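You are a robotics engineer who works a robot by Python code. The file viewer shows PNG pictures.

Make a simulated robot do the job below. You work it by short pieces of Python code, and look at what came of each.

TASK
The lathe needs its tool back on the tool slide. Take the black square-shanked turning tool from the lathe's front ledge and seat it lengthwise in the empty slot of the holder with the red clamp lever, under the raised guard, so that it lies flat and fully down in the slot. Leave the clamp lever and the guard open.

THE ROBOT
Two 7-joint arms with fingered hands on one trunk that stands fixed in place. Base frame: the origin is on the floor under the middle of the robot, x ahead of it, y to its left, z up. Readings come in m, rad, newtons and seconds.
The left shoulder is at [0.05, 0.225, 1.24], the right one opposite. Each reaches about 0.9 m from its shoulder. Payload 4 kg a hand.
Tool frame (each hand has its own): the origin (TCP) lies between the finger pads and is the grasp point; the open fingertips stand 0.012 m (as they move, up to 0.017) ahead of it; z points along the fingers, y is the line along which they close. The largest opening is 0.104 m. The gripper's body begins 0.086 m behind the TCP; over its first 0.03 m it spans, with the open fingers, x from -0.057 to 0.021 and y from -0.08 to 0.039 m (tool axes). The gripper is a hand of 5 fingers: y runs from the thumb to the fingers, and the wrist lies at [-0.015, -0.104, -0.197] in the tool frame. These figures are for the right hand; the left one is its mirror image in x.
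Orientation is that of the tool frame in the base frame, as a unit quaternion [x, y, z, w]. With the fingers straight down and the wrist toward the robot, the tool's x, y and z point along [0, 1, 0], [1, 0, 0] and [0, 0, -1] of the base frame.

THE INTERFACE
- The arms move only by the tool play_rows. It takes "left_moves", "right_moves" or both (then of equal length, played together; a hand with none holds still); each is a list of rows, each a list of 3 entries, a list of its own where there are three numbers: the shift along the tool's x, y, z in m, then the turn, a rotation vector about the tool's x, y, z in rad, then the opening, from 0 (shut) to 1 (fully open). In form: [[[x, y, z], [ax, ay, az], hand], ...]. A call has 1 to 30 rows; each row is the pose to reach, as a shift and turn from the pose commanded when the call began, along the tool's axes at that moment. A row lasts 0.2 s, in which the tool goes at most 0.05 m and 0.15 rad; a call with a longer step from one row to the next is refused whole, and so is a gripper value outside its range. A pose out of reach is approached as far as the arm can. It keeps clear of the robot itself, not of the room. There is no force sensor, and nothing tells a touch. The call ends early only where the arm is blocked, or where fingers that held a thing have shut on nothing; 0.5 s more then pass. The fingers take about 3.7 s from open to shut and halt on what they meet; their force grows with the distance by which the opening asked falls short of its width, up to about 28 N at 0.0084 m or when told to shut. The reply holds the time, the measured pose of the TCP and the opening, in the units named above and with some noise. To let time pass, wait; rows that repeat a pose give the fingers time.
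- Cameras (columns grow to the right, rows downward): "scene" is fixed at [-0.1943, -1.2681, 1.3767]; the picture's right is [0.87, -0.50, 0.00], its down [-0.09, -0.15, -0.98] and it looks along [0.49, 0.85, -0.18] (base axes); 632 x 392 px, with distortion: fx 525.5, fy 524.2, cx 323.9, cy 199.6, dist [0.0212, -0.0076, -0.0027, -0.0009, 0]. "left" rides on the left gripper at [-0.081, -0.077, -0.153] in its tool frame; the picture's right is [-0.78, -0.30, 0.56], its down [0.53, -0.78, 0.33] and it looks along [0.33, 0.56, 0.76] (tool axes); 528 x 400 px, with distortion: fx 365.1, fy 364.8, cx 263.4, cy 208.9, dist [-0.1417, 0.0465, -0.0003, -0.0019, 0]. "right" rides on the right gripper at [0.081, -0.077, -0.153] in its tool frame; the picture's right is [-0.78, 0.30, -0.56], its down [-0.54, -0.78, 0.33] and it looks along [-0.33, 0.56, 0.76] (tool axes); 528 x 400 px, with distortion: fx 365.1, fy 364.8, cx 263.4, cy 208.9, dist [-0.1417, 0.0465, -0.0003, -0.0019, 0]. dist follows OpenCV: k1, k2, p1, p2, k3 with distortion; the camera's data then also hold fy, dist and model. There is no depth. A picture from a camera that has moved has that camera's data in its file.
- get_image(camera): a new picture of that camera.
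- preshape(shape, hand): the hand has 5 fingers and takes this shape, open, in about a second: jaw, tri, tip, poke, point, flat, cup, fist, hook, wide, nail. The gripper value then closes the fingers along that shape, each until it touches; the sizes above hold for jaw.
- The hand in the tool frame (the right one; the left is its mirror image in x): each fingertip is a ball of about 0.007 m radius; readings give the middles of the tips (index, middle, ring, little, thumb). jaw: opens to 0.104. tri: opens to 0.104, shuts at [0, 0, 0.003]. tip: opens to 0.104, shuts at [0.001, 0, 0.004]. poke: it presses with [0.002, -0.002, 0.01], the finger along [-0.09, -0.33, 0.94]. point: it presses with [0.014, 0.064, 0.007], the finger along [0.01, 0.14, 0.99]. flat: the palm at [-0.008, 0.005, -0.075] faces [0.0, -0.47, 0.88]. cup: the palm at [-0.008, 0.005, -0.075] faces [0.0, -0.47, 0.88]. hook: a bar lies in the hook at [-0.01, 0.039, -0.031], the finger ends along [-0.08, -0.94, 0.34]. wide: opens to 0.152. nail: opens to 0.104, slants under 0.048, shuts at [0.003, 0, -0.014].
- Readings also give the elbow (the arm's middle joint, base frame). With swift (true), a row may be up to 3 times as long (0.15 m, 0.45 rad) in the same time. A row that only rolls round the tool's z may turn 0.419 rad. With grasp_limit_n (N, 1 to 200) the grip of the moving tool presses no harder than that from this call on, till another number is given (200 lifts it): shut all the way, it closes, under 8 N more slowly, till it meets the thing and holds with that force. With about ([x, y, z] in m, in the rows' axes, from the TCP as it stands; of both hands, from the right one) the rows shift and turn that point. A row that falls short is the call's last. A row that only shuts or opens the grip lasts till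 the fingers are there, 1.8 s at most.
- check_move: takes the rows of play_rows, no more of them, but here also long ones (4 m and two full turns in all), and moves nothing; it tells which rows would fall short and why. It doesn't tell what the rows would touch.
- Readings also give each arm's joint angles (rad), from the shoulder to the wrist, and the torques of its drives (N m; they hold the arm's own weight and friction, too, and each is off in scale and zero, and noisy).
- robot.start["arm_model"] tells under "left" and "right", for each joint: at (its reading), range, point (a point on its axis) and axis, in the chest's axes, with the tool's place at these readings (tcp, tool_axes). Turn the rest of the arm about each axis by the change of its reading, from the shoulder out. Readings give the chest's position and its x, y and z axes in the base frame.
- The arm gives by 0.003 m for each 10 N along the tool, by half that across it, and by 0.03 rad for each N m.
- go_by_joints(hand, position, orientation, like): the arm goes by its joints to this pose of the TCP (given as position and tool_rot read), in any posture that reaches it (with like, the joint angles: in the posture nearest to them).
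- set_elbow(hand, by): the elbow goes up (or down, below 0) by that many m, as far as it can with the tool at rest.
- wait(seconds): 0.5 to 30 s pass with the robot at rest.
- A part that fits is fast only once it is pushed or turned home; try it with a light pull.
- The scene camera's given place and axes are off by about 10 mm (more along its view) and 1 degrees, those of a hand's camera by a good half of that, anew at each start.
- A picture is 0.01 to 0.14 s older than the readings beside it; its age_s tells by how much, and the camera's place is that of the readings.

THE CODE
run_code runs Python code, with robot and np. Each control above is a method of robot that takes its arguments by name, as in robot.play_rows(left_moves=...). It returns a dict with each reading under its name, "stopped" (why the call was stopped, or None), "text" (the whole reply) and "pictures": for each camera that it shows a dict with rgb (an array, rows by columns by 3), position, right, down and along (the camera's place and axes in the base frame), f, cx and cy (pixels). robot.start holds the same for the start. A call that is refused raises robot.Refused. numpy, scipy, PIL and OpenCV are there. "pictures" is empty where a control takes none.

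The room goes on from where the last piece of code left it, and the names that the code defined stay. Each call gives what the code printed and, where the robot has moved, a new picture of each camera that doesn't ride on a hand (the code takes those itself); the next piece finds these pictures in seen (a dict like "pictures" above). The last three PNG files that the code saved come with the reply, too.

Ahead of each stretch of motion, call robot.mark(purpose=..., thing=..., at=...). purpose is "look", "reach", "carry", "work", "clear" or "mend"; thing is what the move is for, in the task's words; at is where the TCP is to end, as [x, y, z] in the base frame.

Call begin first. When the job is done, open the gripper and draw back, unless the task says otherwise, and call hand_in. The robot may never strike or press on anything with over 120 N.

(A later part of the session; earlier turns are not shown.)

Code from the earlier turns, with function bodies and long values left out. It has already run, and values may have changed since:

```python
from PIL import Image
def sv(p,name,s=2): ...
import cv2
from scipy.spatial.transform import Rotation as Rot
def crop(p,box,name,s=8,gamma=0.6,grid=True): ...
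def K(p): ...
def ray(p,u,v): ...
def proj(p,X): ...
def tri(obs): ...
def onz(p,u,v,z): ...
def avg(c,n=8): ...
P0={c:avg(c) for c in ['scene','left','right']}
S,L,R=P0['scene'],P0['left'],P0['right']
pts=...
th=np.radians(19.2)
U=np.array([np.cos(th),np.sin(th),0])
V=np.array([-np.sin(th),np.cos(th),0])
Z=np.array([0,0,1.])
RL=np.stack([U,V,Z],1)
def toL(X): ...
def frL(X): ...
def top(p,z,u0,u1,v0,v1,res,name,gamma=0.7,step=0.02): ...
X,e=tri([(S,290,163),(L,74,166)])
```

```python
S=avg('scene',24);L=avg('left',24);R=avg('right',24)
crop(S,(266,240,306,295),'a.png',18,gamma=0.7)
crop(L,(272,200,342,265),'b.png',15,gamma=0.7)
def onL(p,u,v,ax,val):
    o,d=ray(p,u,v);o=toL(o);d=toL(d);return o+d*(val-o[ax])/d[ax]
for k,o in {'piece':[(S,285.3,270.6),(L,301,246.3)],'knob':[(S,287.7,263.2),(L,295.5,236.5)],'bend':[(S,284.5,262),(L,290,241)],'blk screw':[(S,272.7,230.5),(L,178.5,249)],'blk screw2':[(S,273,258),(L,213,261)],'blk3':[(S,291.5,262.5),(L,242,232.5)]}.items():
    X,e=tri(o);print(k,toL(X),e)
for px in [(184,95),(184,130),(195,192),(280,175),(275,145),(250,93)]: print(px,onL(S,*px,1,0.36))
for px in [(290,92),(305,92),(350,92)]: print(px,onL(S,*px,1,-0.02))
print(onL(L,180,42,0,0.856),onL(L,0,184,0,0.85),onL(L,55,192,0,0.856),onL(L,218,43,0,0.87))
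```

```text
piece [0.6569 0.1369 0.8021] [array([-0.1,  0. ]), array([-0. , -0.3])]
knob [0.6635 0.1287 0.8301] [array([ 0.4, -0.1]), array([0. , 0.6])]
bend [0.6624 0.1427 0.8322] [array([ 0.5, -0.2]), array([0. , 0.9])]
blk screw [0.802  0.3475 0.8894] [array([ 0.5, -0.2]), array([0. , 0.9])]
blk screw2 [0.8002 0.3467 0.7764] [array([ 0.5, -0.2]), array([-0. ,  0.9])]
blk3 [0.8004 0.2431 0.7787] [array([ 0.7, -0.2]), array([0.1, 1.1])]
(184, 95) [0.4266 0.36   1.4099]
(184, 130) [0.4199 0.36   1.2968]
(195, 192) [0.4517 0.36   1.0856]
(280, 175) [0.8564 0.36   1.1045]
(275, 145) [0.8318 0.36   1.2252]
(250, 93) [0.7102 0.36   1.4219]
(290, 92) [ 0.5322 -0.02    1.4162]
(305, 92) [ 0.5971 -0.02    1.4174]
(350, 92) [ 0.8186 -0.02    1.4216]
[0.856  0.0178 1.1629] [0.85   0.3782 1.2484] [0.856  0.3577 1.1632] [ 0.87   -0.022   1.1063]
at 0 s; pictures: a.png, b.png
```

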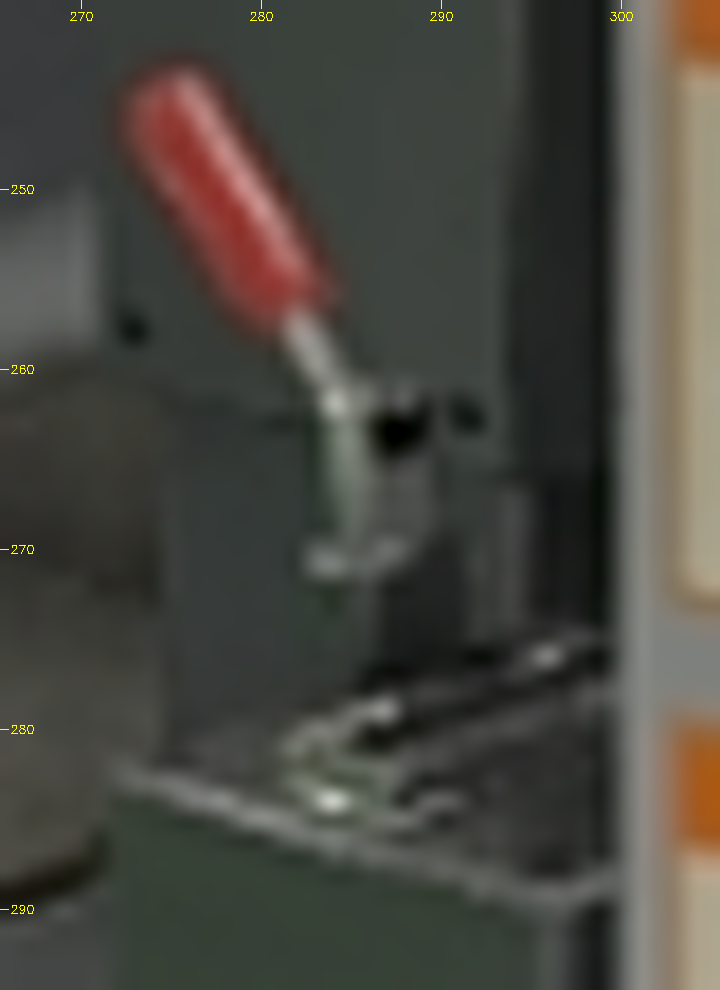

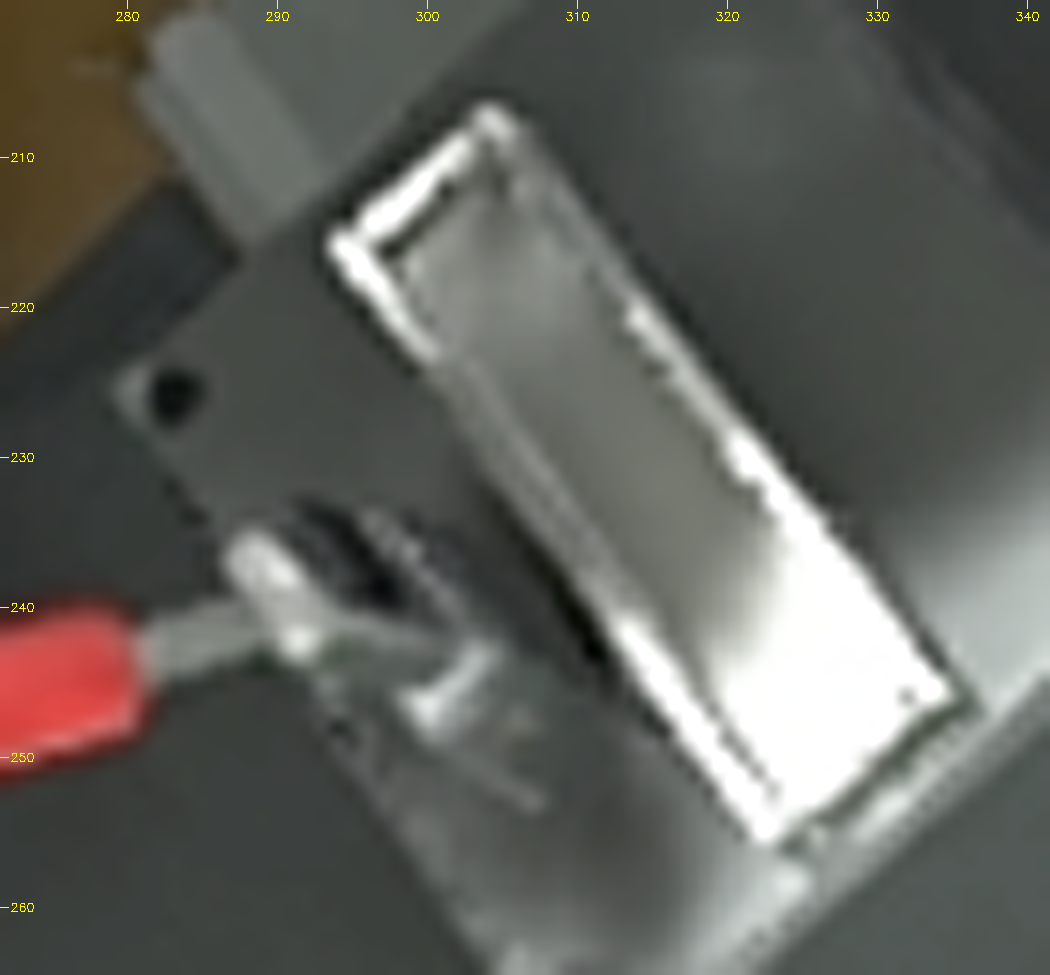

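```python
st=robot.start
def pose(r,h): return np.array(r[h+'_position']),Rot.from_quat(r[h+'_tool_rot']).as_matrix()
def overlay(p,box,name,s,ptsl=(),lines=(),gamma=0.8):
    a=crop(p,box,name,s,gamma); a=np.ascontiguousarray(a)
    f=lambda X:((proj(p,X)-box[:2]+0.5)*s)
    for X,rad,col in ptsl:
        q=f(X)[0]; d=(np.array(X)-p['position'])@p['along']
        cv2.circle(a,(int(q[0]),int(q[1])),max(2,int(rad/d*p['f']*s)),col,1,cv2.LINE_AA)
    for A,B,col in lines:
        q=f(np.linspace(A,B,10)); cv2.polylines(a,[q.astype(np.int32)],False,col,1,cv2.LINE_AA)
    Image.fromarray(a).save(name)
pr,Rr=pose(st,'right');pl,Rl=pose(st,'left')
tipsR=[(pr+Rr@np.array(t),0.007,(255,0,0)) for t in st['right_fingertips']]
tipsL=[(pl+Rl@np.array(t),0.007,(255,0,0)) for t in st['left_fingertips']]
overlay(S,(350,60,430,150),'a.png',12,tipsR+[(pr+Rr@np.array([-0.008,0.005,-0.075]),0.002,(255,255,0))],[(pr+Rr@np.array([-0.057,-0.05,-0.086]),pr+Rr@np.array([-0.057,0.04,-0.086]),(255,0,255))])
overlay(R,(190,120,528,400),'b.png',3,tipsR,gamma=0.6)
overlay(S,(180,50,260,130),'c.png',12,[(L['position'],0.003,(255,0,0)),(pl+Rl@np.array([0.015,-0.104,-0.197]),0.003,(255,255,0))])
```

```text
at 0 s; pictures: a.png, b.png, c.png
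```

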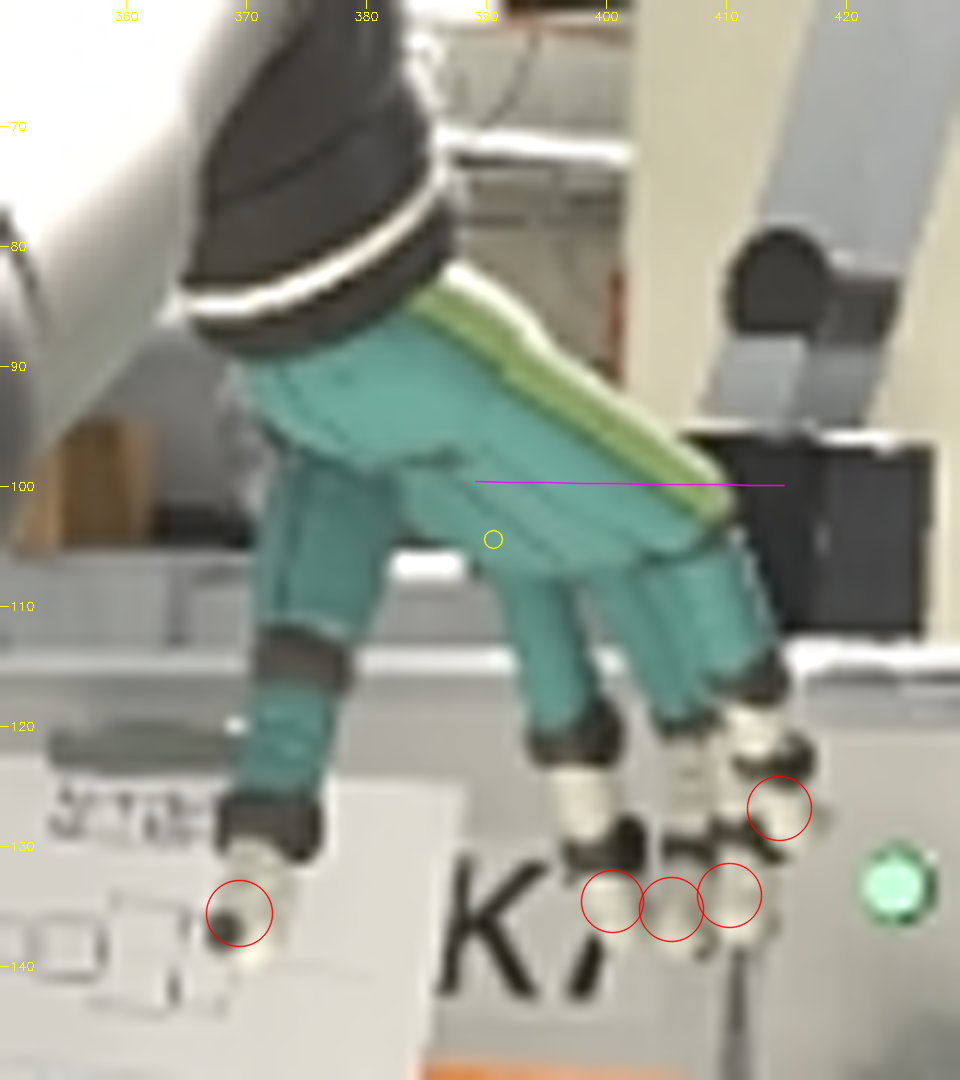

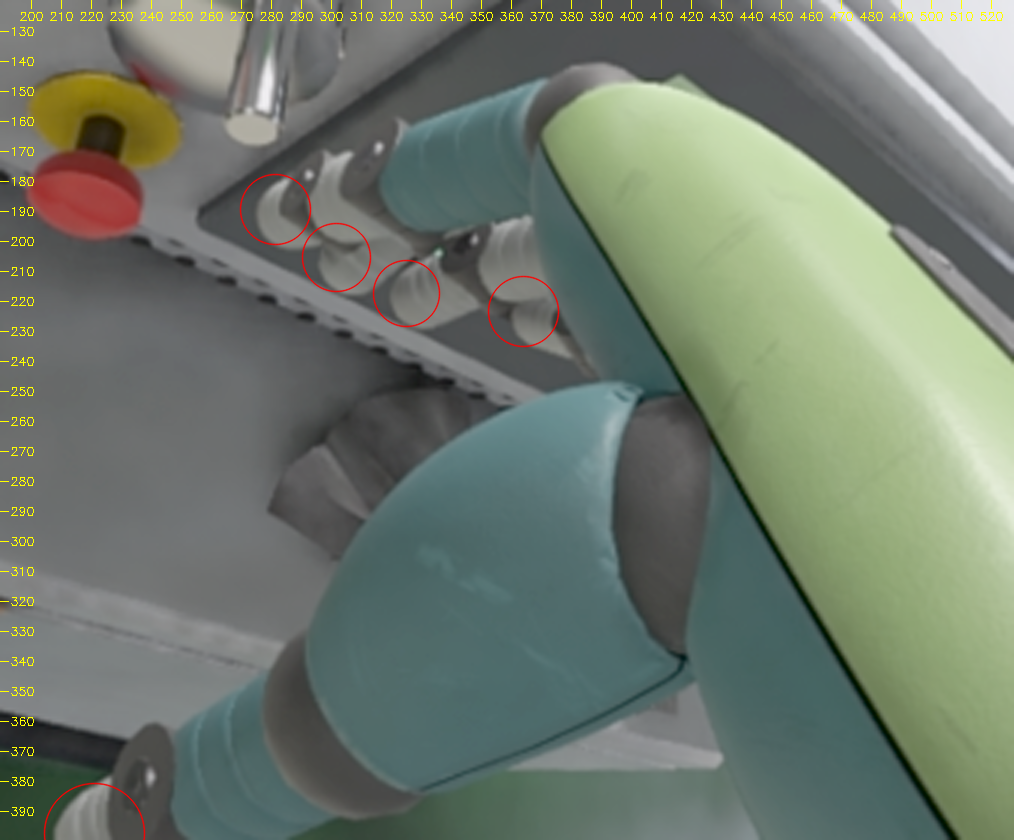

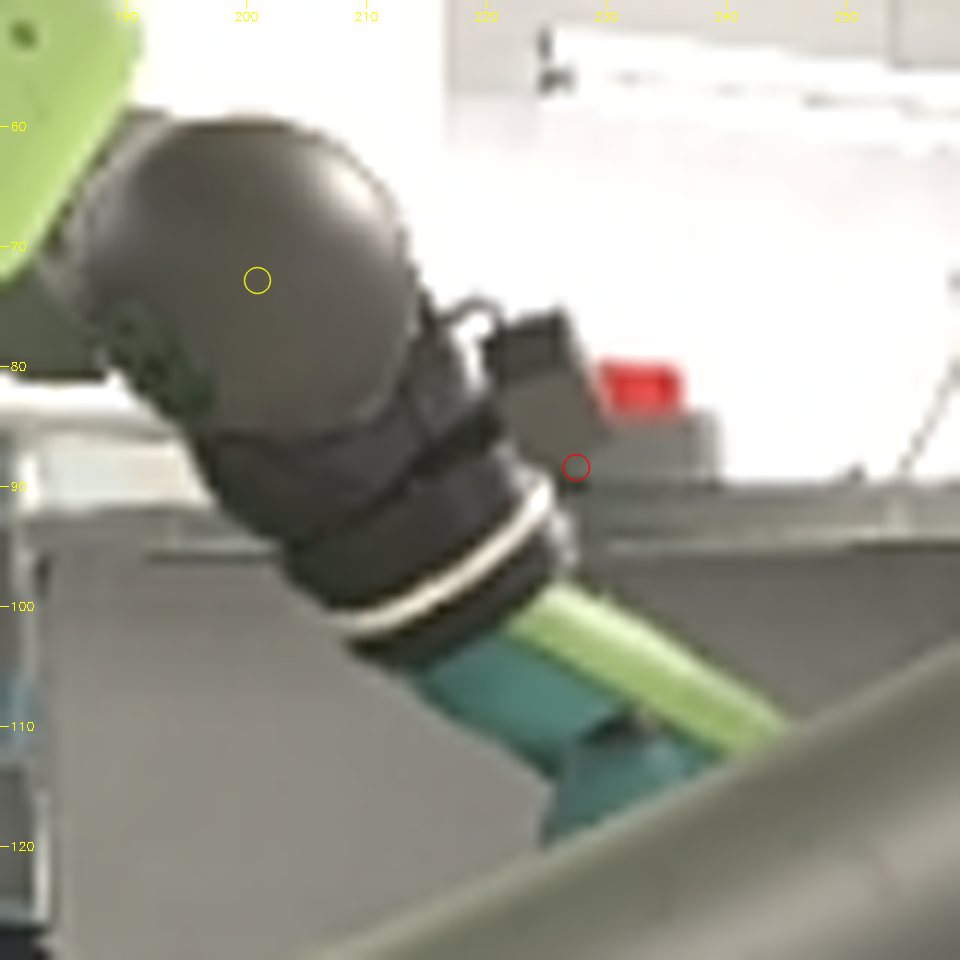

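```python
def onT(p,u,v,ax,val,pp,RR):
    o,d=ray(p,u,v);o=(o-pp)@RR;d=d@RR;return o+d*(val-o[ax])/d[ax]
off=np.array([0.7,0.8])
for px in [(369,90),(373,95.5),(380,98.5),(383,101.5),(388,105),(393,107.3),(398,107.3),(403,106.3),(408,104),(410,101)]:
    print(px,[onT(S,*(np.array(px)-off),0,x,pr,Rr) for x in (0,-0.02,-0.035,-0.05)])
print('joints')
for k,o in {'idx PIP':[(S,397.5-0.7,121-0.8),(R,319,181)],'idx DIP':[(S,400-0.7,130.3-0.8),(R,297,185)],'th IP':[(S,372-.7,128-.8),(R,243,392)],'th MCP':[(S,375-.7,114.3-.8),(R,305,361)]}.items():
    X,e=tri(o);print(k,(X-pr)@Rr,e)
# arm model
AM=st['arm_model'];CH=np.array([0,0,1.24])
def fk(h,q):
    m=AM[h];Rm=np.eye(3);t=np.zeros(3);P=[]
    for i in range(7):
        p=np.array(m['point'][i]);a=np.array(m['axis'][i]);a=a/np.linalg.norm(a)
        P.append(Rm@p+t+CH)
        Ri=Rot.from_rotvec(a*(q[i]-m['at'][i])).as_matrix()
        t=t+Rm@(p-Ri@p);Rm=Rm@Ri
    return Rm@np.array(m['tcp'])+t+CH,Rm@np.array(m['tool_axes']).T,np.array(P)
print(fk('left',st['left_joint angles']))
crop(S,(400,140,450,215),'a.png',14,gamma=0.9)
crop(R,(185,80,325,215),'b.png',7,gamma=0.6)
```

```text
(369, 90) [array([ 0.    , -0.0648, -0.1114]), array([-0.02  , -0.0833, -0.1106]), array([-0.035 , -0.0973, -0.1099]), array([-0.05  , -0.1112, -0.1093])]
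(373, 95.5) [array([ 0.    , -0.0511, -0.0985]), array([-0.02  , -0.0699, -0.0979]), array([-0.035 , -0.0841, -0.0975]), array([-0.05  , -0.0982, -0.097 ])]
(380, 98.5) [array([ 0.    , -0.0271, -0.0916]), array([-0.02  , -0.0464, -0.0911]), array([-0.035 , -0.0609, -0.0908]), array([-0.05  , -0.0755, -0.0904])]
(383, 101.5) [array([ 0.    , -0.0165, -0.0843]), array([-0.02 , -0.036, -0.084]), array([-0.035 , -0.0507, -0.0838]), array([-0.05  , -0.0654, -0.0836])]
(388, 105) [array([ 0.    ,  0.0014, -0.0758]), array([-0.02  , -0.0186, -0.0757]), array([-0.035 , -0.0335, -0.0756]), array([-0.05  , -0.0485, -0.0755])]
(393, 107.3) [array([ 0.    ,  0.0194, -0.0701]), array([-0.02  , -0.0009, -0.0701]), array([-0.035 , -0.0161, -0.0701]), array([-0.05  , -0.0314, -0.0701])]
(398, 107.3) [array([ 0.    ,  0.0376, -0.0701]), array([-0.02  ,  0.0169, -0.0701]), array([-0.035 ,  0.0014, -0.0701]), array([-0.05  , -0.0142, -0.0701])]
(403, 106.3) [array([ 0.    ,  0.0559, -0.0727]), array([-0.02  ,  0.0349, -0.0726]), array([-0.035 ,  0.0191, -0.0726]), array([-0.05  ,  0.0032, -0.0725])]
(408, 104) [array([ 0.    ,  0.0744, -0.0786]), array([-0.02  ,  0.053 , -0.0784]), array([-0.035 ,  0.0369, -0.0783]), array([-0.05  ,  0.0208, -0.0781])]
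(410, 101) [array([ 0.    ,  0.0817, -0.0863]), array([-0.02 ,  0.06 , -0.086]), array([-0.035 ,  0.0438, -0.0857]), array([-0.05  ,  0.0276, -0.0855])]
joints
idx PIP [ 0.0066  0.0445 -0.0354] [array([ 0.2, -0.2]), array([-0.9,  0.3])]
idx DIP [ 0.0056  0.0544 -0.0117] [array([ 0.4, -0.4]), array([-2. ,  0.8])]
th IP [ 0.0002 -0.0544 -0.0187] [array([-0.6,  0.3]), array([ 4.1, -1.9])]
th MCP [ 0.0012 -0.0429 -0.0524] [array([-0.2,  0.2]), array([ 2.4, -1. ])]
(array([0.3526, 0.1683, 1.2666]), array([[-0.1444,  0.9895, -0.    ],
       [ 0.9895,  0.1444,  0.0009],
       [ 0.0009,  0.0001, -1.    ]]), array([[0.05  , 0.155 , 1.24  ],
       [0.05  , 0.225 , 1.24  ],
       [0.0552, 0.296 , 1.3172],
       [0.0815, 0.451 , 1.5062],
       [0.1416, 0.3619, 1.5042],
       [0.247 , 0.1679, 1.4638],
       [0.2798, 0.1727, 1.4199]]))
at 0 s; pictures: a.png, b.png
```

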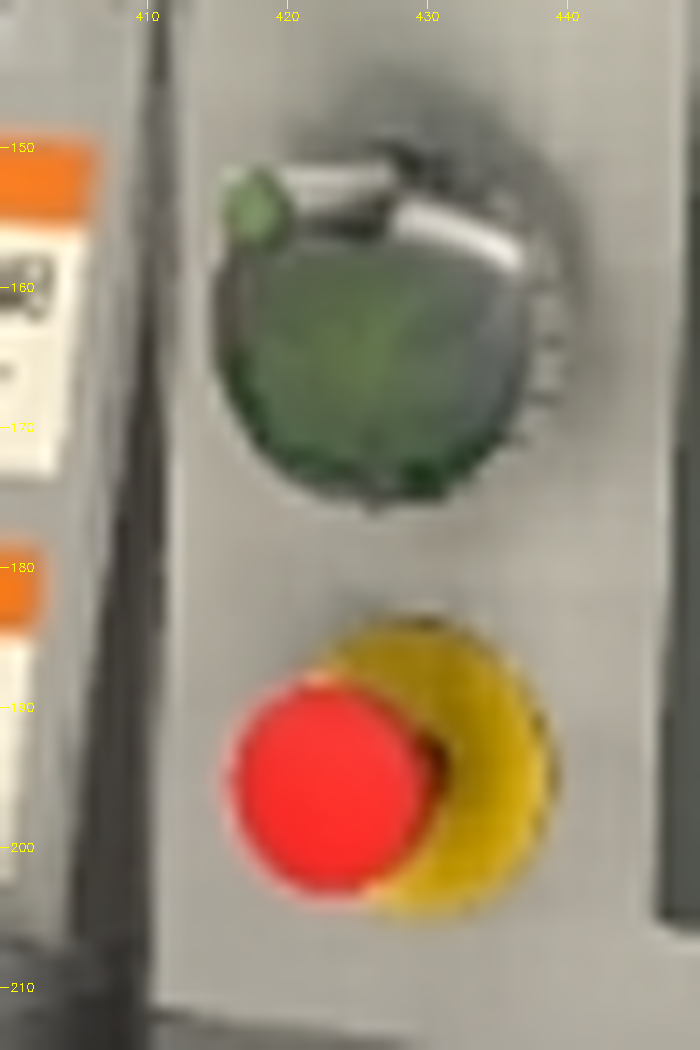

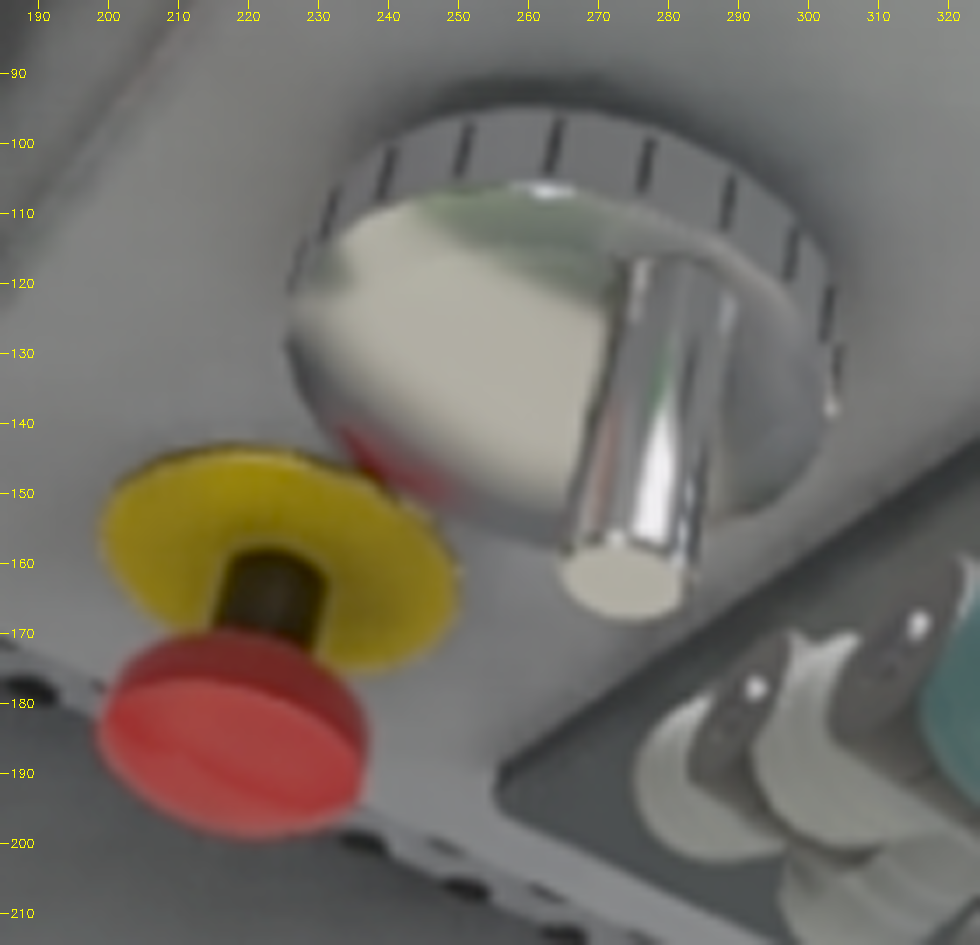

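```python
from scipy.optimize import least_squares
def Rhand(az,pitch=0,roll=0):
    # az: heading of tool y in lathe frame (deg); pitch>0 raises the fingers (leans back); roll>0 leans wrist to the right
    B=np.array([[0,1,0],[1,0,0],[0,0,-1.]])
    return RL@Rot.from_euler('ZYX',[az,-pitch,roll],degrees=True).as_matrix()@B
def ik(h,p,Rm,q0,elb=None,w=0.02):
    rg=np.array(AM[h]['range'])
    def f(q):
        t,Rq,P=fk(h,q)
        r=[t-p,0.3*Rot.from_matrix(Rq@Rm.T).as_rotvec(),0.0005*(q-q0)]
        if elb is not None: r.append(w*(P[3]-elb))
        return np.concatenate(r)
    s=least_squares(f,np.clip(q0,rg[:,0]+.021,rg[:,1]-.021),bounds=(rg[:,0]+.02,rg[:,1]-.02))
    return s.x,np.linalg.norm(s.fun[:6])
BOX={'head':((0.553,-0.31,0.6),(1.0,-0.02,1.025)),'step':((0.603,-0.311,1.0),(1.0,-0.02,1.10)),'upper':((0.71,-0.31,1.0),(1.0,-0.02,1.36)),
'ledge':((0.545,-1.5,0.6),(1,-0.31,1.025)),'panel':((0.65,-1.5,1.11),(1,-0.35,1.36)),'gtop':((0.42,-0.02,1.40),(0.86,0.38,1.45)),'gside':((0.415,0.355,1.08),(0.86,0.38,1.43)),
'tray':((0.50,-1.5,0.4),(1,0.40,0.68)),'holder':((0.615,0.042,0.6),(0.755,0.162,0.776)),'cab':((0.58,0.5,0.6),(1.1,1.0,0.98))}
def dbox(X,b):
    lo,hi=np.array(b[0]),np.array(b[1]);return np.linalg.norm(np.maximum(0,np.maximum(lo-X,X-hi)),axis=-1)
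def spheres(h,q):
    t,Rm,P=fk(h,q);sx=1 if h=='left' else -1
    c=list(np.linspace(P[1],P[3],8))+list(np.linspace(P[3],P[5],8))+[P[6]];r=[0.06]*8+[0.05]*8+[0.04]
    for x,rr in [((-0.086,-0.085,-0.164),0.022),((0.018,-0.04,-0.11),0.04),((0.018,0.005,-0.085),0.04),((0,-0.065,-0.005),0.012),((0,0.065,-0.005),0.012),((0.04,0.065,-0.01),0.012)]:
        c.append(t+Rm@(np.array(x)*[sx,1,1]));r.append(rr)
    return np.array(c),np.array(r)
def clear(h,q):
    c,r=spheres(h,q);c=toL(c);d={k:(dbox(c,b)-r) for k,b in BOX.items()}
    k=min(d,key=lambda k:d[k].min());return k,int(d[k].argmin()),round(d[k].min(),3)
q0=np.array(st['left_joint angles'])
qg=np.array([0.9,0.2,0.5,1.2,0.5,-0.5,0.5])
for nm,p,az in [('pick',(0.628,-0.356,1.04),-46),('pre',(0.50,-0.23,1.10),-46),('via',(0.42,-0.08,1.10),-35),('mid',(0.45,0.0,1.05),-25),('over',(0.6,0.095,0.95),-9),('place',(0.683,0.095,0.786),-9)]:
    for e in [(0.25,0.3,0.9),(0.25,0.55,1.05)]:
        sols=[]
        rng=np.random.default_rng(0)
        for i in range(14):
            qq=np.array([0.8,0.3,rng.uniform(-2,2),1.2,rng.uniform(-2.5,2.5),rng.uniform(-1.5,1.5),rng.uniform(-2.5,2.5)])
            q,er=ik('left',frL(p),Rhand(az),qq,frL(e))
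            if er<0.003 and not any(np.abs(q-s).max()<0.3 for s in sols): sols.append(q)
        for q in sols: print(nm,np.round(q,2),toL(fk('left',q)[2][3]),clear('left',q))
def rel(p0,R0,p,Rm): return [list(map(float,(p-p0)@R0)),list(map(float,Rot.from_matrix(R0.T@Rm).as_rotvec()))]
print(robot.check_move(left_moves=[rel(pl,Rl,frL((0.50,-0.23,1.10)),Rhand(-46))+[1]])['text'])
```

```text
pick [ 1.2  -0.3  -0.55  0.78  0.33 -1.3   0.17] [ 0.3821 -0.0142  1.137 ] ('panel', 19, np.float64(-0.033))
pick [ 1.36 -0.15 -1.06  0.78  0.81 -1.17  0.37] [0.4179 0.0197 1.1786] ('panel', 19, np.float64(-0.033))
pre [ 0.94 -0.08 -0.59  1.74  0.38 -1.89  0.36] [0.3831 0.0651 1.0472] ('step', 22, np.float64(0.019))
pre [ 1.29  0.25 -1.07  1.74  0.86 -1.59  0.78] [0.4584 0.1533 1.1542] ('step', 22, np.float64(0.019))
via [ 1.07  0.47 -0.84  2.33  0.84 -1.99  1.03] [0.4389 0.2383 1.0979] ('gside', 7, np.float64(0.057))
via [-1.13  2.46  1.33  2.33  1.19 -1.25  1.47] [0.4336 0.3048 1.3563] ('gtop', 7, np.float64(-0.016))
via [ 1.21  0.57 -0.99  2.33  0.94 -1.86  1.15] [0.4513 0.2647 1.1438] ('gside', 7, np.float64(0.03))
via [-1.13  2.46  1.33  2.33  1.19 -1.25  1.47] [0.4335 0.305  1.3563] ('gtop', 7, np.float64(-0.016))
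mid [ 0.73  0.61 -0.6   2.42  0.65 -1.99  0.9 ] [0.3795 0.3073 1.0307] ('gside', 7, np.float64(0.017))
mid [ 0.73  0.61 -0.6   2.42 -2.49  1.99 -2.24] [0.3796 0.3073 1.0308] ('gside', 7, np.float64(0.017))
mid [-1.13  2.24  1.12  2.42  1.01 -1.23  1.55] [0.4092 0.3743 1.3305] ('gside', 7, np.float64(-0.054))
mid [ 0.94  0.79 -0.85  2.42  0.8  -1.81  1.1 ] [0.4025 0.3508 1.0993] ('gside', 7, np.float64(-0.047))
mid [ 0.97  0.81 -0.89  2.42 -2.33  1.79 -2.01] [0.4047 0.3551 1.1087] ('gside', 7, np.float64(-0.05))
mid [-1.13  2.24  1.12  2.42  1.01 -1.23  1.55] [0.4091 0.3745 1.3305] ('gside', 7, np.float64(-0.054))
over [ 0.35  0.36 -0.06  2.02  0.22 -1.71  0.34] [0.285  0.2667 0.9382] ('step', 17, np.float64(0.088))
over [ 0.36  0.47 -0.15  2.02 -2.84  1.68 -2.69] [0.2949 0.2999 0.9537] ('step', 17, np.float64(0.088))
over [-1.13  2.19  0.72  2.02  0.82 -0.89  1.6 ] [0.4012 0.3925 1.3171] ('gside', 9, np.float64(-0.049))
over [ 0.62  0.93 -0.67  2.02  0.6  -1.44  0.93] [0.3436 0.4079 1.0709] ('gside', 10, np.float64(-0.011))
over [ 0.67  0.96 -0.74  2.02 -2.52  1.42 -2.18] [0.3475 0.413  1.083 ] ('gside', 10, np.float64(-0.016))
over [-1.13  2.19  0.72  2.02  0.82 -0.89  1.6 ] [0.4011 0.3926 1.3171] ('gside', 9, np.float64(-0.05))
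place [ 0.35  0.34 -0.15  1.47  0.19 -1.15  0.31] [0.2839 0.261  0.9363] ('holder', 20, np.float64(0.003))
place [ 1.52 -0.38  2.32  1.47  2.51  0.61  1.47] [ 0.3939 -0.0223  1.2105] ('holder', 21, np.float64(0.003))
place [ 1.52 -0.38  2.32  1.47 -0.63 -0.61 -1.68] [ 0.3939 -0.0223  1.2105] ('holder', 21, np.float64(0.003))
place [ 0.4   0.51 -0.37  1.47 -2.84  1.11 -2.64] [0.3048 0.3049 0.9619] ('holder', 21, np.float64(0.003))
place [ 0.64  0.77 -0.9   1.47  0.48 -0.97  0.87] [0.3549 0.3605 1.0369] ('holder', 20, np.float64(0.003))
place [ 1.64 -0.26  2.55  1.47  2.55  0.51  1.19] [0.4186 0.0104 1.246 ] ('holder', 21, np.float64(0.003))
place [ 1.64 -0.26  2.55  1.47 -0.59 -0.51 -1.95] [0.4185 0.0104 1.2459] ('holder', 21, np.float64(0.003))
place [ 0.69  0.79 -0.99  1.47 -2.64  0.95 -2.22] [0.3618 0.3641 1.0482] ('gside', 7, np.float64(0.002))
left hand would fall short: row 1 (row 1: joint 1, 2 at its end (1 is at the shoulder); short by 0.131 m and 0.244 rad; another posture of the arm reaches the last pose)
left fingertips at the last pose, as now bent (base frame): [[0.597, -0.085, 1.098], [0.605, -0.07, 1.097], [0.614, -0.055, 1.101], [0.618, -0.04, 1.12], [0.495, -0.026, 1.099]]
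at 0 s; pictures: scene
```

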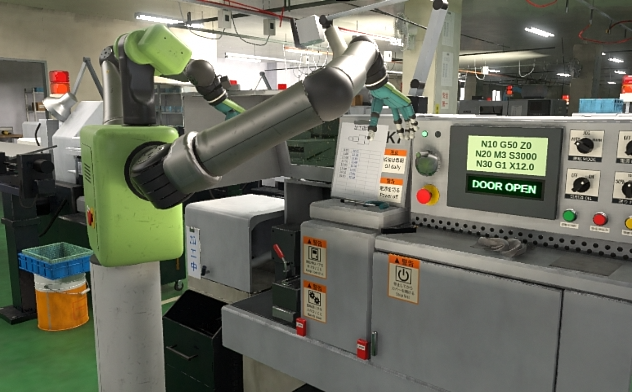

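```python
def simj(h,qa,qb,n=21,show=True):
    a=fk(h,qa)[0];b=fk(h,qb)[0];dev=0;low=9;cm=9
    for s in np.linspace(0,1,n):
        q=qa+(qb-qa)*s;t,Rm,P=fk(h,q)
        k=np.clip((t-a)@(b-a)/((b-a)@(b-a)),0,1);d=np.linalg.norm(t-a-k*(b-a));dev=max(dev,d);low=min(low,t[2]-min(a[2],b[2]))
        c=clear(h,q);cm=min(cm,c[2])
        if show: print('%.2f'%s,toL(t),'el',toL(P[3]),'wr',toL(P[5]),c,round(d,3))
    return round(dev,3),round(low,3),cm
for p,az,pt in [((0.50,-0.23,1.10),-46,10),((0.54,-0.30,1.10),-46,12),((0.48,-0.28,1.12),-46,15),((0.45,-0.15,1.15),-40,25),((0.42,-0.2,1.15),-46,25),((0.40,-0.1,1.15),-40,30),((0.45,-0.25,1.10),-46,25)]:
    for e in [(0.25,0.3,0.9),(0.3,0.45,1.05)]:
        q,er=ik('left',frL(p),Rhand(az,pt),np.array([0.94,-0.08,-0.59,1.74,0.38,-1.8,0.36]),frL(e))
        print(p,az,pt,np.round(q,2),round(er,4),simj('left',q0,q,show=False))
q,er=ik('left',frL((0.48,-0.28,1.12)),Rhand(-46,15),np.array([0.94,-0.08,-0.59,1.74,0.38,-1.8,0.36]),frL((0.25,0.3,0.9)))
simj('left',q0,q)
```

```text
(0.5, -0.23, 1.1) -46 10 [ 0.86 -0.01 -0.62  1.88  0.32 -1.75  0.39] 0.0001 (np.float64(0.29), np.float64(-0.05), np.float64(-0.049))
(0.5, -0.23, 1.1) -46 10 [ 1.19  0.29 -1.03  1.88  0.67 -1.53  0.8 ] 0.0001 (np.float64(0.252), np.float64(-0.011), np.float64(-0.045))
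(0.54, -0.3, 1.1) -46 12 [ 0.95 -0.12 -0.65  1.58  0.27 -1.56  0.36] 0.0001 (np.float64(0.333), np.float64(-0.057), np.float64(-0.05))
(0.54, -0.3, 1.1) -46 12 [ 1.24  0.14 -1.06  1.58  0.62 -1.38  0.73] 0.0002 (np.float64(0.294), np.float64(-0.018), np.float64(-0.05))
(0.48, -0.28, 1.12) -46 15 [ 0.89 -0.11 -0.69  1.83  0.21 -1.7   0.44] 0.0001 (np.float64(0.302), np.float64(-0.072), np.float64(-0.046))
(0.48, -0.28, 1.12) -46 15 [ 1.22  0.16 -1.06  1.83  0.56 -1.52  0.86] 0.0002 (np.float64(0.262), np.float64(-0.024), np.float64(-0.05))
(0.45, -0.15, 1.15) -40 25 [ 0.75  0.08 -0.6   2.34  0.17 -1.86  0.47] 0.0001 (np.float64(0.242), np.float64(-0.064), np.float64(-0.015))
(0.45, -0.15, 1.15) -40 25 [ 1.12  0.45 -0.96  2.34  0.47 -1.69  1.  ] 0.0002 (np.float64(0.211), np.float64(-0.027), np.float64(-0.041))
(0.42, -0.2, 1.15) -46 25 [ 0.77 -0.01 -0.69  2.28  0.15 -1.82  0.47] 0.0001 (np.float64(0.249), np.float64(-0.079), np.float64(-0.018))
(0.42, -0.2, 1.15) -46 25 [ 1.15  0.32 -1.03  2.28  0.45 -1.66  0.99] 0.0002 (np.float64(0.213), np.float64(-0.033), np.float64(-0.039))
(0.4, -0.1, 1.15) -40 30 [ 0.73  0.12 -0.62  2.49  0.15 -1.94  0.51] 0.0323 (np.float64(0.228), np.float64(-0.065), np.float64(-0.004))
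(0.4, -0.1, 1.15) -40 30 [ 1.12  0.49 -0.96  2.49  0.45 -1.77  1.06] 0.0323 (np.float64(0.199), np.float64(-0.031), np.float64(-0.047))
(0.45, -0.25, 1.1) -46 25 [ 0.7  -0.01 -0.76  2.09  0.08 -1.58  0.47] 0.0001 (np.float64(0.286), np.float64(-0.074), np.float64(-0.03))
(0.45, -0.25, 1.1) -46 25 [ 1.06  0.26 -1.09  2.09  0.31 -1.49  0.94] 0.0002 (np.float64(0.257), np.float64(-0.031), np.float64(-0.033))
0.00 [0.3883 0.043  1.2666] el [0.2253 0.3991 1.5062] wr [0.2884 0.0773 1.4638] ('gtop', 19, np.float64(0.014)) 0.0
0.05 [0.4202 0.0707 1.2843] el [0.2244 0.4338 1.4761] wr [0.3097 0.1144 1.4738] ('gtop', 19, np.float64(-0.008)) 0.046
0.10 [0.4494 0.1014 1.2946] el [0.2249 0.4635 1.4416] wr [0.33   0.152  1.4768] ('gtop', 18, np.float64(-0.022)) 0.089
0.15 [0.4761 0.1326 1.2968] el [0.2271 0.4876 1.4035] wr [0.3498 0.1885 1.4727] ('gtop', 18, np.float64(-0.036)) 0.129
0.20 [0.5005 0.1621 1.2909] el [0.2313 0.5055 1.3625] wr [0.3692 0.2219 1.4618] ('gtop', 16, np.float64(-0.028)) 0.165
0.25 [0.5228 0.1874 1.2772] el [0.2377 0.5169 1.3198] wr [0.3887 0.2506 1.4446] ('gtop', 16, np.float64(-0.04)) 0.198
0.30 [0.5433 0.2065 1.2567] el [0.2461 0.5216 1.2764] wr [0.4082 0.273  1.4221] ('gtop', 15, np.float64(-0.038)) 0.225
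0.35 [0.5619 0.2177 1.2308] el [0.2567 0.5193 1.2332] wr [0.4278 0.2877 1.3956] ('gtop', 15, np.float64(-0.046)) 0.249
0.40 [0.5786 0.2198 1.2013] el [0.269  0.5102 1.1914] wr [0.4472 0.2938 1.3666] ('gside', 13, np.float64(-0.031)) 0.268
0.45 [0.5932 0.2121 1.1702] el [0.2828 0.4945 1.1519] wr [0.4659 0.2905 1.3366] ('gside', 13, np.float64(-0.044)) 0.283
0.50 [0.6053 0.1944 1.1394] el [0.2975 0.4724 1.1157] wr [0.4835 0.2776 1.3075] ('gside', 12, np.float64(-0.039)) 0.294
0.55 [0.6145 0.1672 1.1109] el [0.3128 0.4444 1.0834] wr [0.4989 0.2555 1.2808] ('gside', 12, np.float64(-0.031)) 0.301
0.60 [0.6202 0.1313 1.0863] el [0.3279 0.4112 1.0559] wr [0.5113 0.2245 1.258 ] ('gside', 11, np.float64(-0.025)) 0.302
0.65 [0.6218 0.0879 1.0671] el [0.3423 0.3735 1.0337] wr [0.5196 0.1859 1.2402] ('gside', 10, np.float64(-0.009)) 0.294
0.70 [0.6188 0.0388 1.0542] el [0.3551 0.3319 1.017 ] wr [0.5227 0.1409 1.2285] ('gside', 9, np.float64(0.02)) 0.277
0.75 [ 0.6105 -0.0145  1.0482] el [0.3658 0.2875 1.0061] wr [0.5195 0.0911 1.2232] ('step', 21, np.float64(-0.012)) 0.251
0.80 [ 0.5966 -0.0701  1.0495] el [0.3737 0.2412 1.001 ] wr [0.5092 0.0385 1.2244] ('step', 19, np.float64(-0.013)) 0.215
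0.85 [ 0.5767 -0.1261  1.0579] el [0.3783 0.1938 1.0016] wr [ 0.4909 -0.0149  1.232 ] ('step', 21, np.float64(-0.012)) 0.171
0.90 [ 0.5507 -0.1808  1.0729] el [0.3788 0.1464 1.0075] wr [ 0.4642 -0.0671  1.2451] ('step', 21, np.float64(-0.012)) 0.12
0.95 [ 0.5184 -0.2325  1.0939] el [0.3751 0.0998 1.0182] wr [ 0.4289 -0.1161  1.2626] ('step', 22, np.float64(0.005)) 0.063
1.00 [ 0.48   -0.2799  1.1199] el [0.3666 0.0551 1.0331] wr [ 0.3852 -0.1601  1.2833] ('step', 22, np.float64(0.058)) 0.0
at 0 s; pictures: none, as the robot has not moved
```

```python
from scipy.optimize import minimize
def rodr(a,t):
    Kx=np.array([[0,-a[2],a[1]],[a[2],0,-a[0]],[-a[1],a[0],0]]);return np.eye(3)+np.sin(t)*Kx+(1-np.cos(t))*Kx@Kx
AMn={h:dict(p=np.array(m['point']),a=np.array(m['axis'])/np.linalg.norm(m['axis'],axis=1)[:,None],at=np.array(m['at']),t=np.array(m['tcp']),R=np.array(m['tool_axes']).T) for h,m in AM.items()}
def fk(h,q):
    m=AMn[h];Rm=np.eye(3);t=np.zeros(3);P=[]
    for i in range(7):
        p=m['p'][i];P.append(Rm@p+t+CH);Ri=rodr(m['a'][i],q[i]-m['at'][i]);t=t+Rm@(p-Ri@p);Rm=Rm@Ri
    return Rm@m['t']+t+CH,Rm@m['R'],np.array(P)
def cmin(q):
    c,r=spheres('left',q);c=toL(c);return min((dbox(c,b)-r).min() for b in BOX.values())
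Ppre=frL((0.55,-0.32,1.09));Rpre=Rhand(-46,12)
def ang(A,B): return np.arccos(np.clip((np.trace(A.T@B)-1)/2,-1,1))
def cost(qb):
    ss=np.linspace(0,1,13);F=[fk('left',q0+(qb-q0)*s) for s in ss]
    T=np.array([f[0] for f in F]);a,b=T[0],T[-1]
    c=np.linalg.norm(np.diff(T,axis=0),axis=1).sum()+np.linalg.norm(b-Ppre)
    c+=0.25*(sum(ang(F[i][1],F[i+1][1]) for i in range(12))+ang(F[-1][1],Rpre))
    for s in ss[1:]: c+=300*max(0,min(0.045,0.014+0.12*s)-cmin(q0+(qb-q0)*s))**2*5
    k=np.clip((T-a)@(b-a)/((b-a)@(b-a)),0,1);d=np.linalg.norm(T-a-np.outer(k,b-a),axis=1).max()
    c+=300*max(0,d-0.17)**2+300*max(0,min(a[2],b[2])-T[:,2].min()-0.03)**2
    c+=300*max(0,0.25-min(f[2][5][0] for f in F[1:]))**2
    return c
bnds=[(-1,2),(0,1.15),(-2.4,2.4),(0.5,2.45),(-2.7,2.7),(-1.92,1.92),(-2.8,2.8)]
res=[]
for x0 in [[0.73,0.6,-0.62,2.4,0.5,-1.9,0.9],[0.4,1.0,-0.4,2.4,0.9,-1.6,1.2]]:
    s=minimize(cost,np.array(x0),bounds=bnds,method='L-BFGS-B',options=dict(maxiter=80));res.append(s)
    t,Rm,P=fk('left',s.x);B=np.array([[0,1,0],[1,0,0],[0,0,-1.]])
    print(s.fun,s.x,toL(t),Rot.from_matrix(RL.T@Rm@B.T).as_euler('ZYX',degrees=True))
print(simj('left',q0,min(res,key=lambda s:s.fun).x,11))
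```

```text
9.52906469181394 [ 0.2039  0.1938 -0.8473  2.45    1.8714 -1.92    0.3808] [0.041  0.0358 1.0618] [-136.2587   -5.4493  -61.049 ]
9.586800591817868 [ 0.2124  0.2524 -0.8929  2.45    1.7968 -1.92    0.9668] [0.0325 0.0322 1.0587] [-125.7764   25.3207  -79.3498]
0.00 [0.3883 0.043  1.2666] el [0.2253 0.3991 1.5062] wr [0.2884 0.0773 1.4638] ('gtop', 19, np.float64(0.014)) 0.0
0.10 [0.4033 0.0991 1.2355] el [0.2363 0.4529 1.449 ] wr [0.3328 0.1367 1.4444] ('gtop', 16, np.float64(0.022)) 0.066
0.20 [0.3992 0.1379 1.1886] el [0.245  0.4924 1.3805] wr [0.3677 0.1864 1.4047] ('gtop', 15, np.float64(0.002)) 0.12
0.30 [0.3778 0.1556 1.1358] el [0.2514 0.5151 1.3045] wr [0.3921 0.2194 1.3497] ('gtop', 15, np.float64(0.007)) 0.157
0.40 [0.3421 0.153  1.0867] el [0.2554 0.5196 1.225 ] wr [0.405  0.2313 1.2866] ('gside', 13, np.float64(0.017)) 0.173
0.50 [0.2957 0.1348 1.0489] el [0.2569 0.5055 1.1465] wr [0.4059 0.2207 1.2237] ('gside', 13, np.float64(0.024)) 0.17
0.60 [0.2427 0.1081 1.0267] el [0.2556 0.4736 1.0732] wr [0.3948 0.1895 1.1691] ('gside', 12, np.float64(0.041)) 0.15
0.70 [0.1872 0.0802 1.0204] el [0.2512 0.4258 1.0093] wr [0.3721 0.1426 1.1298] ('gside', 11, np.float64(0.074)) 0.118
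0.80 [0.1331 0.057  1.0274] el [0.2435 0.3649 0.9581] wr [0.3387 0.0872 1.1102] ('gside', 10, np.float64(0.128)) 0.079
0.90 [0.0836 0.0421 1.0429] el [0.2321 0.2944 0.9223] wr [0.296  0.0313 1.112 ] ('gside', 6, np.float64(0.18)) 0.038
1.00 [0.041  0.0358 1.0618] el [0.2169 0.2185 0.9035] wr [ 0.2462 -0.0168  1.1338] ('gside', 5, np.float64(0.219)) 0.0
(np.float64(0.173), np.float64(-0.041), np.float64(0.002))
at 0 s; pictures: none, as the robot has not moved
```

```python
import time
def segcost(qa,qb,first,n=8):
    ss=np.linspace(0,1,n+1);F=[fk('left',qa+(qb-qa)*s) for s in ss]
    T=np.array([f[0] for f in F]);a,b=T[0],T[-1]
    c=np.linalg.norm(np.diff(T,axis=0),axis=1).sum()+0.25*sum(ang(F[i][1],F[i+1][1]) for i in range(n))
    for s in ss[1:]: c+=300*max(0,(min(0.05,0.014+0.1*s) if first else 0.05)-cmin(qa+(qb-qa)*s))**2
    c+=300*max(0,min(a[2],b[2])-T[:,2].min()-0.02)**2
    c+=300*max(0,0.235-min(f[2][5][0] for f in F[1:]))**2+300*max(0,0.28-T[:,0].min())**2
    return c+0.02*np.linalg.norm(qb-qa)
def cost2(x):
    qa,qb=x[:7],x[7:];t,Rm,_=fk('left',qb)
    return segcost(q0,qa,True)+segcost(qa,qb,False)+np.linalg.norm(t-Ppre)+0.25*ang(Rm,Rpre)
bA=[(-1.05,2),(0,2.5),(-2.4,2.4),(0.5,2.44),(-2.7,2.7),(-1.9,1.9),(-2.8,2.8)]
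bB=[(-1,2),(0,0.8),(-2.4,2.4),(0.5,2.44),(-2.7,2.7),(-1.9,1.9),(-2.8,2.8)]
B0=np.array([[0,1,0],[1,0,0],[0,0,-1.]])
def eul(Rm):
    e=Rot.from_matrix(RL.T@Rm@B0.T).as_euler('ZYX',degrees=True);return np.round(e*[1,-1,1],2)
res=[];t0=time.time()
for x0 in [[0.2,1.8,0.1,2.43,1.4,-1.4,1.5, 0.8,0.3,-0.7,2.4,0.5,-1.8,0.8],[-0.1,2.0,0.4,2.43,1.6,-1.3,1.4, 1.1,0.5,-0.96,2.4,0.5,-1.8,1.0]]:
    s=minimize(cost2,np.array(x0),bounds=bA+bB,method='L-BFGS-B',options=dict(maxiter=50));res.append(s)
    for q in (s.x[:7],s.x[7:]):
        t,Rm,P=fk('left',q);print(s.fun,q,toL(t),eul(Rm))
x=min(res,key=lambda s:s.fun).x
print(simj('left',q0,x[:7],7));print(simj('left',x[:7],x[7:],9),time.time()-t0)
```

```text
2.6972218826003194 [-0.3126  2.5    -0.0441  2.44    1.8287  0.2264  0.671 ] [0.4226 0.026  1.0836] [-42.48   7.69 -24.06]
2.6972218826003194 [ 0.2485  0.3794 -0.3181  2.44    0.6691 -1.5308  0.4488] [ 0.4031 -0.0734  1.0148] [-44.11  12.12 -19.16]
1.6543093052645514 [-0.2981  2.5     0.6663  2.44    1.7437 -0.9273  1.4395] [0.3948 0.0323 1.1439] [-18.86  -8.93   1.89]
1.6543093052645514 [-0.027   0.4338 -0.4625  2.44    0.1239 -1.2766  0.3472] [ 0.4175 -0.0414  0.9282] [-40.76  16.75  -0.35]
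0.00 [0.3883 0.043  1.2666] el [0.2253 0.3991 1.5062] wr [0.2884 0.0773 1.4638] ('gtop', 19, np.float64(0.014)) 0.0
0.17 [0.3938 0.0395 1.2468] el [0.2343 0.3914 1.5082] wr [0.2982 0.073  1.4463] ('gtop', 19, np.float64(0.03)) 0.005
0.33 [0.3976 0.0367 1.2266] el [0.2434 0.3837 1.5098] wr [0.3067 0.0696 1.4284] ('gtop', 18, np.float64(0.041)) 0.008
0.50 [0.3996 0.0345 1.206 ] el [0.2526 0.3758 1.5108] wr [0.3141 0.0669 1.4102] ('gtop', 16, np.float64(0.044)) 0.009
0.67 [0.3998 0.0331 1.1853] el [0.262  0.3679 1.5112] wr [0.3202 0.0651 1.3919] ('gtop', 15, np.float64(0.05)) 0.008
0.83 [0.3982 0.0323 1.1645] el [0.2714 0.3599 1.5111] wr [0.3251 0.0641 1.3735] ('gtop', 15, np.float64(0.048)) 0.005
1.00 [0.3948 0.0323 1.1439] el [0.2809 0.3518 1.5105] wr [0.3289 0.0638 1.3553] ('gtop', 14, np.float64(0.051)) 0.0
(np.float64(0.009), np.float64(0.0), np.float64(0.014))
0.00 [0.3948 0.0323 1.1439] el [0.2809 0.3518 1.5105] wr [0.3289 0.0638 1.3553] ('gtop', 14, np.float64(0.051)) 0.0
0.12 [0.4417 0.0788 1.1404] el [0.2807 0.4242 1.4531] wr [0.3611 0.1225 1.3445] ('gtop', 15, np.float64(0.031)) 0.066
0.25 [0.4728 0.1216 1.1159] el [0.2745 0.479  1.3791] wr [0.3819 0.1733 1.3136] ('gtop', 14, np.float64(0.044)) 0.122
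0.38 [0.4885 0.1502 1.0745] el [0.2635 0.512  1.2936] wr [0.3914 0.2082 1.2675] ('gside', 12, np.float64(0.03)) 0.162
0.50 [0.4908 0.1568 1.0243] el [0.249  0.5204 1.2029] wr [0.3905 0.2218 1.2134] ('gside', 13, np.float64(0.031)) 0.18
0.62 [0.4821 0.1379 0.9749] el [0.2323 0.5036 1.1137] wr [0.3805 0.2118 1.1601] ('gside', 13, np.float64(0.047)) 0.172
0.75 [0.4653 0.0946 0.9369] el [0.2141 0.463  1.0326] wr [0.3628 0.1799 1.1166] ('head', 21, np.float64(0.076)) 0.136
0.88 [0.4431 0.032  0.9192] el [0.1951 0.4016 0.9658] wr [0.3387 0.1312 1.0904] ('head', 22, np.float64(0.048)) 0.077
1.00 [ 0.4175 -0.0414  0.9282] el [0.1755 0.3243 0.9183] wr [0.3093 0.0733 1.0868] ('head', 22, np.float64(0.052)) 0.0
(np.float64(0.18), np.float64(-0.009), np.float64(0.03)) 12.188111305236816
at 0 s; pictures: none, as the robot has not moved
```

```python
def plane(p,a,b):
    o,d1=ray(p,*a);_,d2=ray(p,*b);n=np.cross(d1,d2);return o,n/np.linalg.norm(n)
o,n=plane(L,(117.5,347),(130.5,399))
for px in [(195,192.5),(230,185),(260,179.3),(280,175.5)]:
    a,d=ray(S,*px);print(toL(a+d*((o-a)@n)/(d@n)))
crop(S,(160,80,290,210),'a.png',8,gamma=1.0)
crop(L,(0,300,160,400),'b.png',6,gamma=0.7)
# clearance at the lateral elbow for several forearm elevations
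for s_ in np.arange(-1.2,1.3,0.3):
    for q4 in (2.44,2.49):
        q=np.array([0,1.571,s_,q4,1.2,-1.2,1.2]);t,Rm,P=fk('left',q);print(round(s_,1),q4,toL(P[5]),toL(t),eul(Rm),clear('left',q))
```

```text
[0.466  0.3805 1.0798]
[0.6092 0.3673 1.0913]
[0.7485 0.359  1.0986]
[0.8496 0.3531 1.1037]
-1.2 2.44 [0.2424 0.2712 1.0087] [0.0779 0.2894 0.8582] [ 22.13 -74.    27.84] ('gside', 12, np.float64(0.122))
-1.2 2.49 [0.2346 0.2622 1.0201] [0.0681 0.2768 0.8714] [ 13.22 -75.61  19.68] ('gside', 12, np.float64(0.127))
-0.9 2.44 [0.3032 0.2501 1.0456] [0.1875 0.2513 0.8541] [  1.49 -59.     5.57] ('gside', 13, np.float64(0.08))
-0.9 2.49 [0.2924 0.2421 1.0551] [0.1742 0.2398 0.8652] [ -3.89 -59.7    1.39] ('gside', 13, np.float64(0.089))
-0.6 2.44 [0.351  0.2334 1.0998] [0.2933 0.2144 0.8845] [ -4.89 -42.57  -2.58] ('gside', 13, np.float64(0.05))
-0.6 2.49 [0.3378 0.2262 1.1067] [0.2773 0.2039 0.8925] [ -8.72 -42.92  -4.73] ('gside', 13, np.float64(0.061))
-0.3 2.44 [0.3815 0.2228 1.1666] [0.386  0.1821 0.9467] [ -7.54 -25.81  -7.23] ('gside', 13, np.float64(0.034))
-0.3 2.49 [0.3668 0.2161 1.1702] [0.3682 0.1723 0.9508] [-10.68 -25.96  -8.15] ('gside', 13, np.float64(0.046))
0.0 2.44 [0.392  0.2191 1.2399] [0.4571 0.1573 1.035 ] [ -8.59  -8.94 -10.69] ('gside', 13, np.float64(0.03))
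0.0 2.49 [0.3768 0.2126 1.2399] [0.4387 0.1477 1.035 ] [-11.46  -8.94 -10.69] ('gside', 12, np.float64(0.041))
0.3 2.44 [0.3816 0.2227 1.3133] [0.5004 0.1422 1.1417] [ -8.62   7.96 -13.84] ('gside', 13, np.float64(0.034))
0.3 2.49 [0.3669 0.2161 1.3097] [0.4826 0.1324 1.1375] [-11.48   8.09 -13.  ] ('gside', 13, np.float64(0.046))
0.6 2.44 [0.3512 0.2333 1.3801] [0.512  0.1382 1.2572] [ -7.65  24.83 -17.27] ('gtop', 16, np.float64(0.01))
0.6 2.49 [0.338  0.2261 1.3732] [0.496  0.1277 1.2491] [-10.75  25.11 -15.51] ('gtop', 16, np.float64(0.023))
0.9 2.44 [0.3034 0.2499 1.4344] [0.4909 0.1455 1.3711] [ -5.14  41.61 -21.8 ] ('gtop', 19, np.float64(-0.04))
0.9 2.49 [0.2926 0.2419 1.4248] [0.4776 0.1341 1.36  ] [ -8.88  42.08 -18.86] ('gtop', 19, np.float64(-0.04))
1.2 2.44 [0.2427 0.271  1.4714] [0.4389 0.1636 1.4733] [  0.89  58.07 -29.61] ('gtop', 20, np.float64(0.007))
1.2 2.49 [0.2348 0.262  1.46  ] [0.429  0.151  1.4601] [ -4.3   58.87 -24.73] ('gtop', 20, np.float64(0.016))
at 0 s; pictures: a.png, b.png
```

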